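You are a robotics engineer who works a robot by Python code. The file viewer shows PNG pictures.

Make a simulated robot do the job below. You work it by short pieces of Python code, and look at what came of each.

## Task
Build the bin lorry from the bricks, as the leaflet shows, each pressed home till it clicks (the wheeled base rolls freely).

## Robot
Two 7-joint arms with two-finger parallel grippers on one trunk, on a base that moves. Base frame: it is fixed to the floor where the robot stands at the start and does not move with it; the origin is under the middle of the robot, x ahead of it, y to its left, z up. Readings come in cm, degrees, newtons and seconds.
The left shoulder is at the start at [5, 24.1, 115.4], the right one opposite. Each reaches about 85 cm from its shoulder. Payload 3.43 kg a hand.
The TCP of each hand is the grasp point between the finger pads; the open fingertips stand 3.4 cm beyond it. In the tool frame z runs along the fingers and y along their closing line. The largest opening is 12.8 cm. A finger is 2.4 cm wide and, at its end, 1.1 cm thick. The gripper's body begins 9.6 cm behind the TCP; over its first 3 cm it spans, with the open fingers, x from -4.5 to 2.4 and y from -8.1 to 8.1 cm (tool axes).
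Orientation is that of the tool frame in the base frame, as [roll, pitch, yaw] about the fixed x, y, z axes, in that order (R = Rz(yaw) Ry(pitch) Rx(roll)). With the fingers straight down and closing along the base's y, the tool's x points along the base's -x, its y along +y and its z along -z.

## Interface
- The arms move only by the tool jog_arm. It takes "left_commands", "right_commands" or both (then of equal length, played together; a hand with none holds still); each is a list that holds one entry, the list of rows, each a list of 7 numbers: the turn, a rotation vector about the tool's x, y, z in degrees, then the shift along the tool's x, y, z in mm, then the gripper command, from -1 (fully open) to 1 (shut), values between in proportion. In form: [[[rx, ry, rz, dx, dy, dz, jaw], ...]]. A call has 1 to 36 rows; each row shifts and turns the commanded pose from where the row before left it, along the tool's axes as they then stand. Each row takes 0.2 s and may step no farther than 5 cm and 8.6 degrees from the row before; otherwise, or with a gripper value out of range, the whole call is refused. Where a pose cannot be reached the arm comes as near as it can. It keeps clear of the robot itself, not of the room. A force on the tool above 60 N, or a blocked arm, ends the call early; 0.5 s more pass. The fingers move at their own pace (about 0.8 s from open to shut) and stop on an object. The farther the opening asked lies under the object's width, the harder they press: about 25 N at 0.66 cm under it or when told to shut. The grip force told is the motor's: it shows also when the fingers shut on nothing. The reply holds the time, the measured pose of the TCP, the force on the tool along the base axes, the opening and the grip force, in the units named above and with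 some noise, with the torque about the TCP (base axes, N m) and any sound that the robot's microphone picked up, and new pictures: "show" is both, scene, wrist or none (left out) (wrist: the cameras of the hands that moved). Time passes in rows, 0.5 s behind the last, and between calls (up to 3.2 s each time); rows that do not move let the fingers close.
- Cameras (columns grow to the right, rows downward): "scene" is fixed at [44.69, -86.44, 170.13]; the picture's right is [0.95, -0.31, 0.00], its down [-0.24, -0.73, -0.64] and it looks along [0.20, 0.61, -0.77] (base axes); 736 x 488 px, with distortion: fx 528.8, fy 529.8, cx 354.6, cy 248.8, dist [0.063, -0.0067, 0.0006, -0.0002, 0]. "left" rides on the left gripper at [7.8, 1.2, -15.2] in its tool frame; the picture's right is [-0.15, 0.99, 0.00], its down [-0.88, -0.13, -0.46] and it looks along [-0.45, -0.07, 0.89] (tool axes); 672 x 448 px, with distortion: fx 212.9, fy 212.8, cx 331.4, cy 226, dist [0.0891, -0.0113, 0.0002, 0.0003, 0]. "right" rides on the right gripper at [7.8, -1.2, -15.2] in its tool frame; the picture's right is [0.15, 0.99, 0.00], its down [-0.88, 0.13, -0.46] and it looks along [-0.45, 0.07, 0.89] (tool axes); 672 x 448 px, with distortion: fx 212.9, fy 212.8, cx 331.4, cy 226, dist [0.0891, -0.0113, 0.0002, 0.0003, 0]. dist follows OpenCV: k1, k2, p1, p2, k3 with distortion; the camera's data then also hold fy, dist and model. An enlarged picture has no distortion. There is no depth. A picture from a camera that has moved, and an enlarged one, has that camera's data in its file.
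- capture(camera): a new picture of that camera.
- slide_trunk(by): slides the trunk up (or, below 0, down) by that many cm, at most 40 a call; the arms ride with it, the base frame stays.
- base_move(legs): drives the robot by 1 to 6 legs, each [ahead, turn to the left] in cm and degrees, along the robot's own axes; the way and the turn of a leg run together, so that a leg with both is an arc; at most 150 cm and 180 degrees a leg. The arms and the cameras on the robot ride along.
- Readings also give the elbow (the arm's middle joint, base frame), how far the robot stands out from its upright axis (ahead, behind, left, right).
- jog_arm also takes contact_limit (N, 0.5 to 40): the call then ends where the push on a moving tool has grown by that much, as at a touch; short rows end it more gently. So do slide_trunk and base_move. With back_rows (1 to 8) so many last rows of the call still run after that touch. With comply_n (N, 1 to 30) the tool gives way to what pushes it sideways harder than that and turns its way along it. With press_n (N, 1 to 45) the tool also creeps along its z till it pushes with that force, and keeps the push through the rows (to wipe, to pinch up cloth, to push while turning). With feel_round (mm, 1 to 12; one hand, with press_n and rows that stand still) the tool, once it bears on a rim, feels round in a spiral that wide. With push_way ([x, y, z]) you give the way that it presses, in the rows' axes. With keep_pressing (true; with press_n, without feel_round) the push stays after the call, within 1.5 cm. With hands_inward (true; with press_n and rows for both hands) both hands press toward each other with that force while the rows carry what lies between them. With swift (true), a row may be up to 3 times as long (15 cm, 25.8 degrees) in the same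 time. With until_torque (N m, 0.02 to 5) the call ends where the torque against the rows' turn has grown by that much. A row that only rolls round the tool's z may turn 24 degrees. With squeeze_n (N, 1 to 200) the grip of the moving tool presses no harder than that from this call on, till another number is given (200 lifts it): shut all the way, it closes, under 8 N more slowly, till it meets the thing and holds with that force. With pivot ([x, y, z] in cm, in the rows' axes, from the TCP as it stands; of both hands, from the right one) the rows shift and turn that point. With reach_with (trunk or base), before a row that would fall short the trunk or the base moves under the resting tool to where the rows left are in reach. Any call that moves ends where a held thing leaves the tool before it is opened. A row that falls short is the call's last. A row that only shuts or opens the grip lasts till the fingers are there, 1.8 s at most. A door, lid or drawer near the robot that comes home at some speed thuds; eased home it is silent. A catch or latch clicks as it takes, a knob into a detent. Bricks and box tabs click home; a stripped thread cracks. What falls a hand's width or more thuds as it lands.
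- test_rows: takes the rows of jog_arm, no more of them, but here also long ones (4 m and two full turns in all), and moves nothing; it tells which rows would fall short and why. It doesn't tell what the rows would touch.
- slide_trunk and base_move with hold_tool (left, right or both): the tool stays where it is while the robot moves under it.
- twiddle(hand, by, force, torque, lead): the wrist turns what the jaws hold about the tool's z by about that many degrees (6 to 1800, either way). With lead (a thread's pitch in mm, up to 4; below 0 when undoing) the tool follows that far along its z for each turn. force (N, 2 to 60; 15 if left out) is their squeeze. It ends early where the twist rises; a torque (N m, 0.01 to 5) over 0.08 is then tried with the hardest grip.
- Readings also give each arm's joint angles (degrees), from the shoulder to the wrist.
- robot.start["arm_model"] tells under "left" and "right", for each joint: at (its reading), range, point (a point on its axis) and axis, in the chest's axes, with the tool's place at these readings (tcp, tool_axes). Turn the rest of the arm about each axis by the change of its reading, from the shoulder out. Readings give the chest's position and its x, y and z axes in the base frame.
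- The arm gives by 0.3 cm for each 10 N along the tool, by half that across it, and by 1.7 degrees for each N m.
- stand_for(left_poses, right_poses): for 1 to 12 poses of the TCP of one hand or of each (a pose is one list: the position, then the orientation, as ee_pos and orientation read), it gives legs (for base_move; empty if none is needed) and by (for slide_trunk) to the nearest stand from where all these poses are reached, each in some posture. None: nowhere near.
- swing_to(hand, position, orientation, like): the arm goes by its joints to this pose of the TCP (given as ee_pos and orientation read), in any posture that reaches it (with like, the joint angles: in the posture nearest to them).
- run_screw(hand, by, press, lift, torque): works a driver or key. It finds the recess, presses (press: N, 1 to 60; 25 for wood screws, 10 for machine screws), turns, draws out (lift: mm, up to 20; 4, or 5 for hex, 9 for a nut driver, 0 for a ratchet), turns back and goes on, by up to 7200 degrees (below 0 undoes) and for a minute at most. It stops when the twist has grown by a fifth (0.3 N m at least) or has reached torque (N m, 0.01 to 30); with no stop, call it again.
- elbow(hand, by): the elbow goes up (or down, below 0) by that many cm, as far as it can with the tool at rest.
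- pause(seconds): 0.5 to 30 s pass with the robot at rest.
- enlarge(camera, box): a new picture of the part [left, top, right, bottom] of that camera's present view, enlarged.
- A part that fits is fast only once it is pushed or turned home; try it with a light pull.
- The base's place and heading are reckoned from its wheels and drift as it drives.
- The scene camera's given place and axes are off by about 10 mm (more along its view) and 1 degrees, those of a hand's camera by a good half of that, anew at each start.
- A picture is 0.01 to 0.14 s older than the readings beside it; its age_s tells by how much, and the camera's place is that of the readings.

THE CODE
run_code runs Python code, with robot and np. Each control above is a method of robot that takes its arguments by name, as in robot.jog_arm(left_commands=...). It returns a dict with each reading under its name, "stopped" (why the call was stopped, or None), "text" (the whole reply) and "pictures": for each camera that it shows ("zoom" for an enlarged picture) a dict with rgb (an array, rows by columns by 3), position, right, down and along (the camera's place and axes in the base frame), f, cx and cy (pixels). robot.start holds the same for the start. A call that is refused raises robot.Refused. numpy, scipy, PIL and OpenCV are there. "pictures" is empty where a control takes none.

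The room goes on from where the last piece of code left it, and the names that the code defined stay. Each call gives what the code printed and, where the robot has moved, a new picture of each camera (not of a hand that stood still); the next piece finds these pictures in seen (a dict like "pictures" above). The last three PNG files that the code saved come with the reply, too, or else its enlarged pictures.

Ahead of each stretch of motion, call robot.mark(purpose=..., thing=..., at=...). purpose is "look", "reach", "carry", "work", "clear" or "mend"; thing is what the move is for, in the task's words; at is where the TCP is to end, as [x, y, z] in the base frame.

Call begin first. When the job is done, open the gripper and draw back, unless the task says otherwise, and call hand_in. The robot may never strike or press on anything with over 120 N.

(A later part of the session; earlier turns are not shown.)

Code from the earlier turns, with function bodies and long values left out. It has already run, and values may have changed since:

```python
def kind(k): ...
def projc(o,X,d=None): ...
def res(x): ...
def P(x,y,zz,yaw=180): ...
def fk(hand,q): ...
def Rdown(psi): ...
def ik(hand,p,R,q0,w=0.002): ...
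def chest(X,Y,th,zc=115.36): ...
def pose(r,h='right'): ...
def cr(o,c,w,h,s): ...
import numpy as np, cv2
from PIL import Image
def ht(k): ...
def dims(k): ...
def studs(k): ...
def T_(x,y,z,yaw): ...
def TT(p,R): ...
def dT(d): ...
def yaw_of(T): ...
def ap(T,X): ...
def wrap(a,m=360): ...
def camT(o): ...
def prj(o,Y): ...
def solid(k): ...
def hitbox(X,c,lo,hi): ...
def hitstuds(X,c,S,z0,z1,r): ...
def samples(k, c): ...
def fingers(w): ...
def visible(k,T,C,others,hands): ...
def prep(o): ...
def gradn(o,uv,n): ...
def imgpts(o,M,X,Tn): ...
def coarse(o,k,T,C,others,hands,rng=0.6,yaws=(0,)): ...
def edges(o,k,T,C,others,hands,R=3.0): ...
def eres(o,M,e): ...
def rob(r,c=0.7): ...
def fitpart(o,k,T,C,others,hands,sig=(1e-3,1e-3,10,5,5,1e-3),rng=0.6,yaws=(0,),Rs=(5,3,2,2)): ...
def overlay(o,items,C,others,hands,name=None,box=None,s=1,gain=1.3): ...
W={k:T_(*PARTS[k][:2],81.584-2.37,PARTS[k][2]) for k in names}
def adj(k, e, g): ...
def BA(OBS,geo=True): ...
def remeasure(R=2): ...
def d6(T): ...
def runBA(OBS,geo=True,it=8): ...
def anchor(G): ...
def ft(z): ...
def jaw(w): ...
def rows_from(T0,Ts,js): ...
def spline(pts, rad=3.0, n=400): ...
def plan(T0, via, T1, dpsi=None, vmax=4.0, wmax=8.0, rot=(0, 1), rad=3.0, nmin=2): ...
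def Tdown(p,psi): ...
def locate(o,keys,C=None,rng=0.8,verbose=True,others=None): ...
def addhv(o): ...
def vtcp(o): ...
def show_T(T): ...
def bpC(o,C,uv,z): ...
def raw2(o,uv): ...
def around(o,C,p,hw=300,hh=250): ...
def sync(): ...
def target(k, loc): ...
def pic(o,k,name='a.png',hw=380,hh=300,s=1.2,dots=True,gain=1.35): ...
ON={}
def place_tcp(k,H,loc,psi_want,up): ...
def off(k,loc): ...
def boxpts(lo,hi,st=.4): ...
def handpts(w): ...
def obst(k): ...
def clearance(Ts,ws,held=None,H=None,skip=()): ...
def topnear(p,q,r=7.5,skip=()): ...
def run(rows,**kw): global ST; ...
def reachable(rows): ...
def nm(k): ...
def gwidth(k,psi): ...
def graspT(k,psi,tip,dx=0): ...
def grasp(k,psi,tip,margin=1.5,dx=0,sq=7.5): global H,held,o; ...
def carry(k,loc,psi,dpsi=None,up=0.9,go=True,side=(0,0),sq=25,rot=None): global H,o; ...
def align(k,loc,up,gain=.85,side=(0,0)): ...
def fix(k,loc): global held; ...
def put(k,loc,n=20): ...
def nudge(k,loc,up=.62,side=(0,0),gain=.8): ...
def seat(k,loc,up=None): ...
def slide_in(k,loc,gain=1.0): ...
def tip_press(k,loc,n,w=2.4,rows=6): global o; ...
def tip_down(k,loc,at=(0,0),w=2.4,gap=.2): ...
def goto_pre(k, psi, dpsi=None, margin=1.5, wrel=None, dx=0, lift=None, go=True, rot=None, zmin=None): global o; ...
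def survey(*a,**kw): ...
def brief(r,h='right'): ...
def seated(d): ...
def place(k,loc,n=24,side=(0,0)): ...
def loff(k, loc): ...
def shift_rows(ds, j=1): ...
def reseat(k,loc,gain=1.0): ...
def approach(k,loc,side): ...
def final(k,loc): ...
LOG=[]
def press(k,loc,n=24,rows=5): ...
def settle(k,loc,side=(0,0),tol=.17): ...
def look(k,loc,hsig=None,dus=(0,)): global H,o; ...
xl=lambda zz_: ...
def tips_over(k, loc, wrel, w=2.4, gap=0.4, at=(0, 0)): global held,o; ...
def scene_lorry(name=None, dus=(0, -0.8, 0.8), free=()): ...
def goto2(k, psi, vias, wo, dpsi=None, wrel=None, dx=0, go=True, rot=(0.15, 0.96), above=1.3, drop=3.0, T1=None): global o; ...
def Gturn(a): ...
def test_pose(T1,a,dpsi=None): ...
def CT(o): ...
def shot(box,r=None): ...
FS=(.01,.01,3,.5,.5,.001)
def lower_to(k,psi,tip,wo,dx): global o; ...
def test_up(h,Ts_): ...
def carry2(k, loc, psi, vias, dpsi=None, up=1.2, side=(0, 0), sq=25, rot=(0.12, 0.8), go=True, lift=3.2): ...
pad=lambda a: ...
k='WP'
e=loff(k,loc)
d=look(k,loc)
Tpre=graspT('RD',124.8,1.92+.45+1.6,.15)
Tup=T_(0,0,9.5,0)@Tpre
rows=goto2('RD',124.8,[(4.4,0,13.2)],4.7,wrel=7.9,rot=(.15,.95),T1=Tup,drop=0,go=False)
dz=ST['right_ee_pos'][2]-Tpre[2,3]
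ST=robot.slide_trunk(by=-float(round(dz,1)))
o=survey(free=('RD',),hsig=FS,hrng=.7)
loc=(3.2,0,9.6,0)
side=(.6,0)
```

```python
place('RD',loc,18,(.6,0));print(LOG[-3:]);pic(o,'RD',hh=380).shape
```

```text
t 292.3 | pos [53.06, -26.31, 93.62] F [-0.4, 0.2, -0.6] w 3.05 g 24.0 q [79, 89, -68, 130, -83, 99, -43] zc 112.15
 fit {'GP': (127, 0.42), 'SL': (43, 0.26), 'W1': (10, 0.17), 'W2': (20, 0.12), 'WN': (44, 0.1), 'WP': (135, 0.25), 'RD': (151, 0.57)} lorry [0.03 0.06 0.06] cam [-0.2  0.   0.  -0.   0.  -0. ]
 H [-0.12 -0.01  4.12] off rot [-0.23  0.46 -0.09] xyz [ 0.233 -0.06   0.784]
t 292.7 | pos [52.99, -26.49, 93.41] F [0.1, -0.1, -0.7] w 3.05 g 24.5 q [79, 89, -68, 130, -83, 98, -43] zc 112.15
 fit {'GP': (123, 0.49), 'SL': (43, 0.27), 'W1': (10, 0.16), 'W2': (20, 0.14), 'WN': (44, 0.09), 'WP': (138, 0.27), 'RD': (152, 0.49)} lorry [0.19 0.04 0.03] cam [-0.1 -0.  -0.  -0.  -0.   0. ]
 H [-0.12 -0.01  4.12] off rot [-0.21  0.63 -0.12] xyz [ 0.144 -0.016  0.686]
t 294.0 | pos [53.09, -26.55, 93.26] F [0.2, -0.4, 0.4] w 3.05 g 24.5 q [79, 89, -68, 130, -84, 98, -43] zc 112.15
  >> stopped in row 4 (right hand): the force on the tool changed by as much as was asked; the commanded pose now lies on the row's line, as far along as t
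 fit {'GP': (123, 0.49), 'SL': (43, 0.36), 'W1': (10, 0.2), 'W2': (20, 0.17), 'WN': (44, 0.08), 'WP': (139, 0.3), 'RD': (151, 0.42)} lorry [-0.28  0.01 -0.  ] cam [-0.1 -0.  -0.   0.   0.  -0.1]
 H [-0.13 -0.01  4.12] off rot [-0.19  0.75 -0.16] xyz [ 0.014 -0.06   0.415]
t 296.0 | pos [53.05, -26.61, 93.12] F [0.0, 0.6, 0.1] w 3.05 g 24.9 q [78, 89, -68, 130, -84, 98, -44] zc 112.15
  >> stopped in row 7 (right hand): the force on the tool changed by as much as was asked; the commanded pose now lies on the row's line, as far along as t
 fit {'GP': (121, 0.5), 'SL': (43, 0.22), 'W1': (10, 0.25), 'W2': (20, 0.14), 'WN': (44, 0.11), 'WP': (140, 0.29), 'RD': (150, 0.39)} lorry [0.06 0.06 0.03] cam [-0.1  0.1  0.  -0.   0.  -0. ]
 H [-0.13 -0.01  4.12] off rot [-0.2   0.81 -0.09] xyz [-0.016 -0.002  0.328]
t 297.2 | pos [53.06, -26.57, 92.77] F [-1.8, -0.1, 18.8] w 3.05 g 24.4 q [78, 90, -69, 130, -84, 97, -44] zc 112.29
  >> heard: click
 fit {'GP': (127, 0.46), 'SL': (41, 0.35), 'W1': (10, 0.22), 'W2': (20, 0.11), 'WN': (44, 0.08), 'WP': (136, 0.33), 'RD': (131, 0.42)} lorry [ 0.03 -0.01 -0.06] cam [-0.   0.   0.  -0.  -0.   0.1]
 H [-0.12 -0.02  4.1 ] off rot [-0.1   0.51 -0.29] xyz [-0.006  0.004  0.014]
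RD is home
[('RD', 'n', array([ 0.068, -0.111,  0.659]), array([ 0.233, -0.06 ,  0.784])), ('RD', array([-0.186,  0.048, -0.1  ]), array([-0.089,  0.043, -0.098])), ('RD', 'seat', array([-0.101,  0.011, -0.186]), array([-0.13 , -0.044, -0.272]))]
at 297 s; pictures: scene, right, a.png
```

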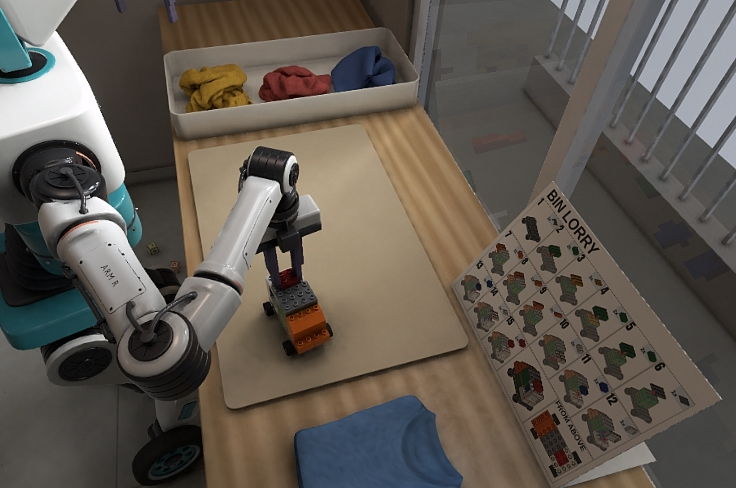

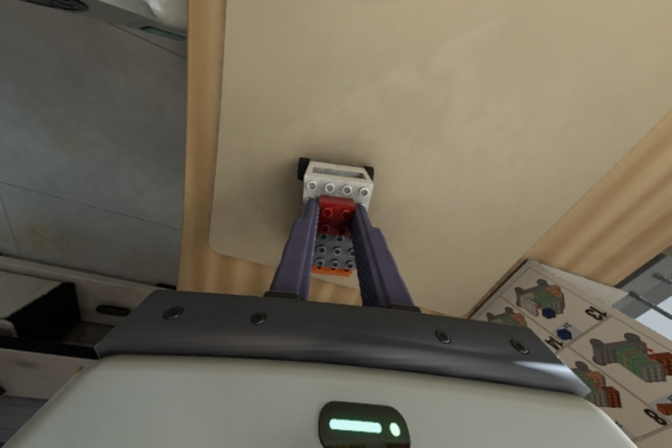

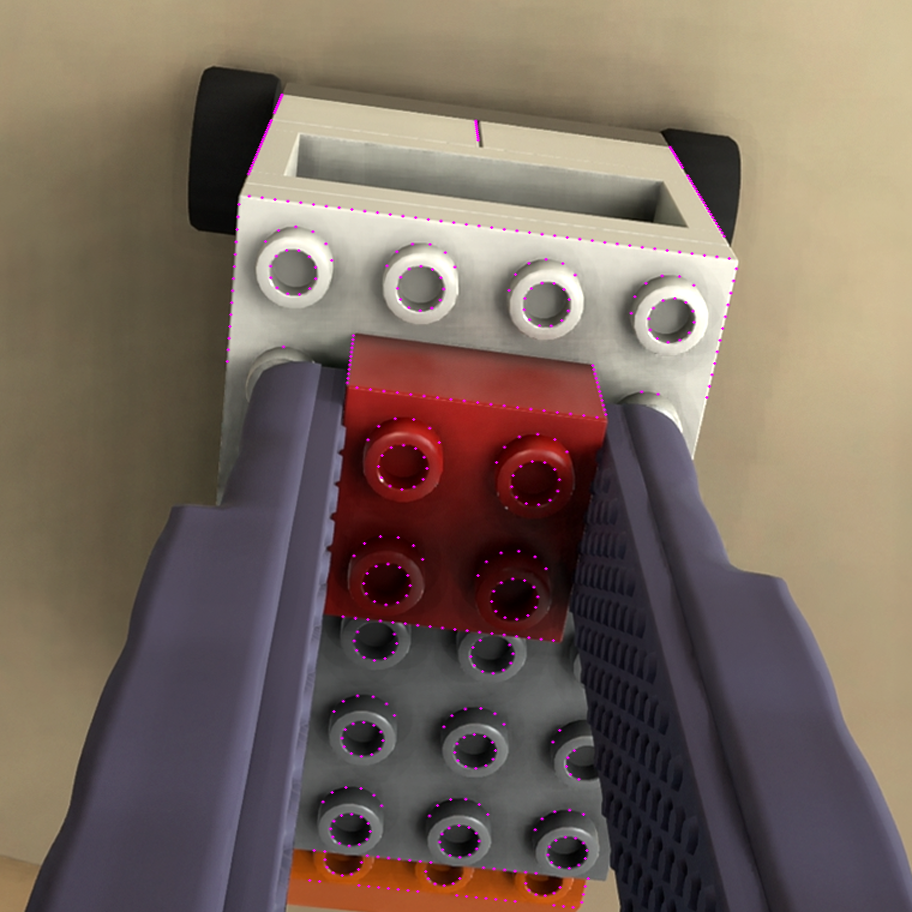

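```python
T0=vtcp(o);T1=Tdown([59,-11,102],85)
Ts=plan(T0,[T0[:3,3]+[0,0,6]],T1,rot=(.3,1),vmax=3.5);ws=[4.6,4.6]+[12.8]*(len(Ts)-2);print(clearance(Ts,ws))
relax=max(0,ST['right_force'][2]-1.5)*.43
rows=[[0,0,0,0,0,-relax*.6,1],[0,0,0,0,0,-relax*.4,jaw(4.6)],[0,0,0,0,0,0,jaw(4.6)]]+rows_from(T0,Ts,[jaw(w) for w in ws]);assert reachable(rows)
robot.mark(purpose='clear',thing='bin lorry',at=[59,-11,102]);run(rows)
o=survey();s_=scene_lorry()
A=overlay(s_,{},s_['C'],W,[],s=1.3,gain=1.25);B=overlay(o,{},o['C'],W,[],box=around(o,o['C'],W['BASE'][:3,3]+[0,0,6],330,300),s=1.6,gain=1.2)
hh=max(A.shape[0],B.shape[0]);pad=lambda a:np.pad(a,((0,hh-a.shape[0]),(0,0),(0,0)))
Image.fromarray(np.hstack([pad(A),pad(B)])).save('a.png');print(show_T(W['BASE']),len(ON))
```

```text
[(0.82, 'RD'), (3.38, 'RD'), (6.08, 'RD'), (6.98, 'RD'), (9.33, 'RD'), (12.21, 'RD'), (14.43, 'WP'), (15.29, 'WP')]
t 300.0 | pos [58.94, -11.12, 101.89] F [-0.4, 0.6, -0.2] w 12.82 g 0.0 q [103, 53, -81, 111, -75, 105, -9] zc 112.11
 fit {'G5': (10, 0.28), 'G6': (21, 0.12), 'GP': (54, 0.51), 'W1': (61, 0.44), 'W2': (11, 0.4), 'WN': (68, 0.36), 'WP': (250, 0.23), 'RD': (163, 0.3)} lorry [-0.16 -0.11 -0.05] cam [-0.  -0.  -0.   0.   0.  -0.1]
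 fit {'G4': (10, 0.53), 'G3': (10, 0.07), 'G1': (16, 0.19), 'GP': (344, 0.18), 'O2': (95, 0.24), 'O1': (133, 0.23), 'O4': (32, 0.32), 'SL': (179, 0.28), 'W2': (33, 0.17), 'WN': (44, 0.1), 'WP': (196, 0.25), 'RD': (169, 0.53)} lorry [ 0.08  0.3  -0.07] cam [ 0.1 -0.   0.   0.  -0.  -0. ]
([53.75, -29.63, 79.12], [-0.01, -0.0, 100.44]) 19
at 300 s; pictures: scene, right
```

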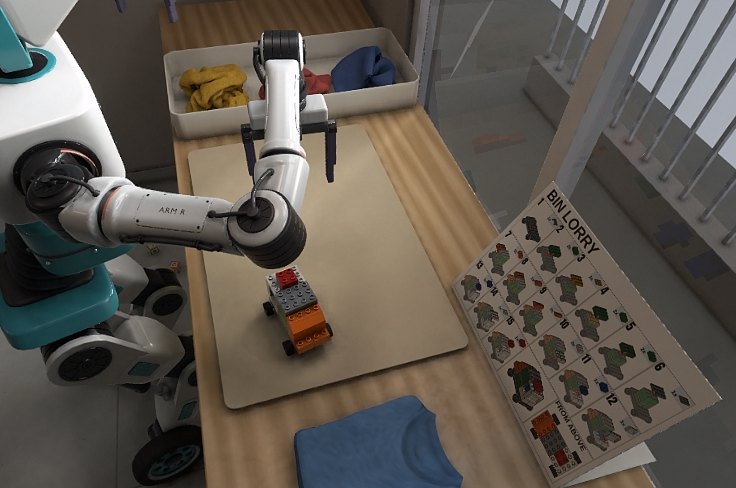

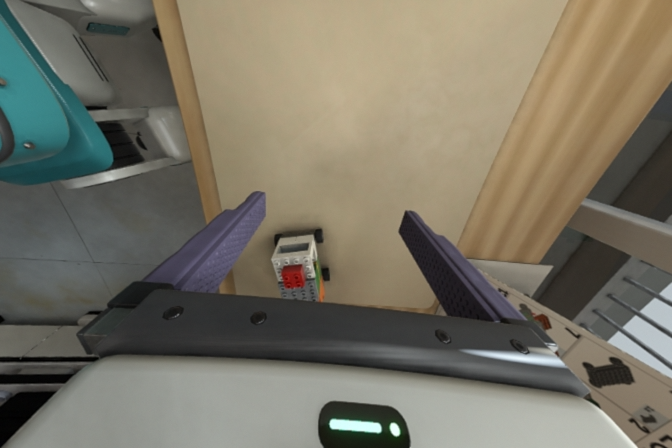

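View /workdir/runs/start0/a.png

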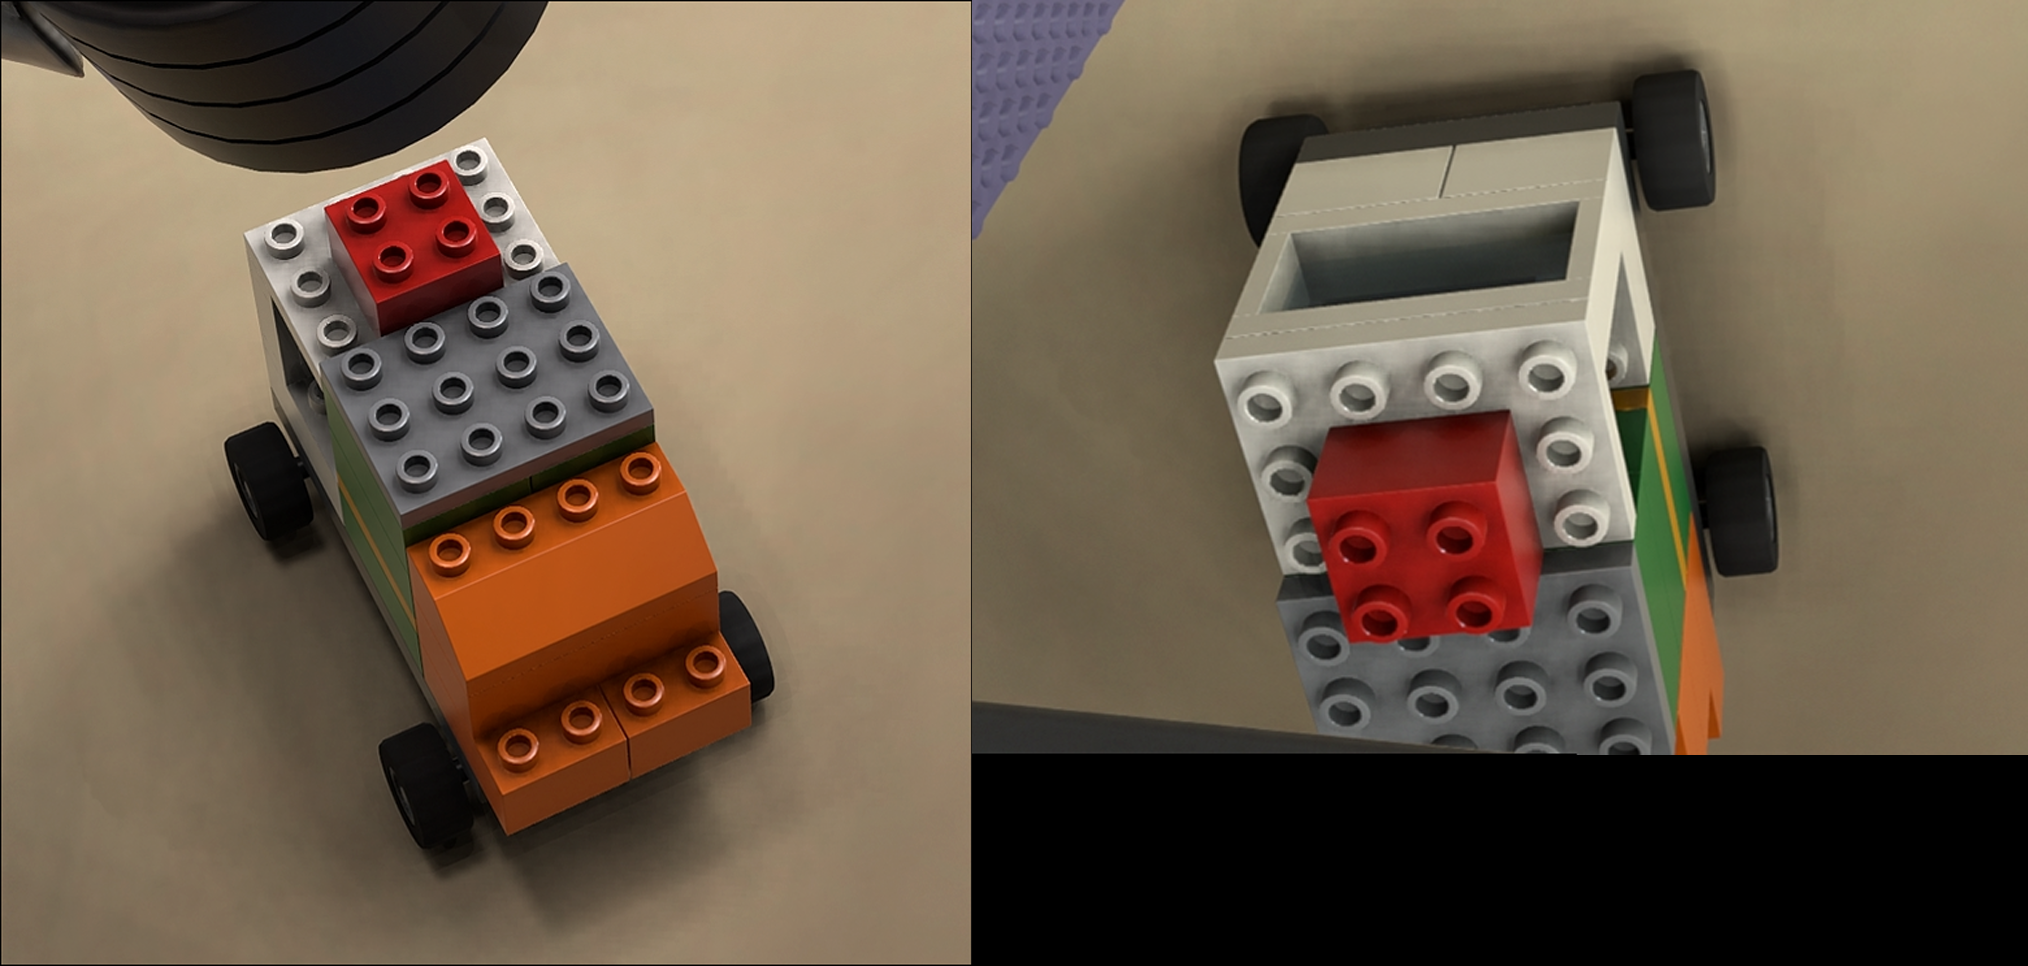

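Request:
hand_in()

```text
Handed in.
```

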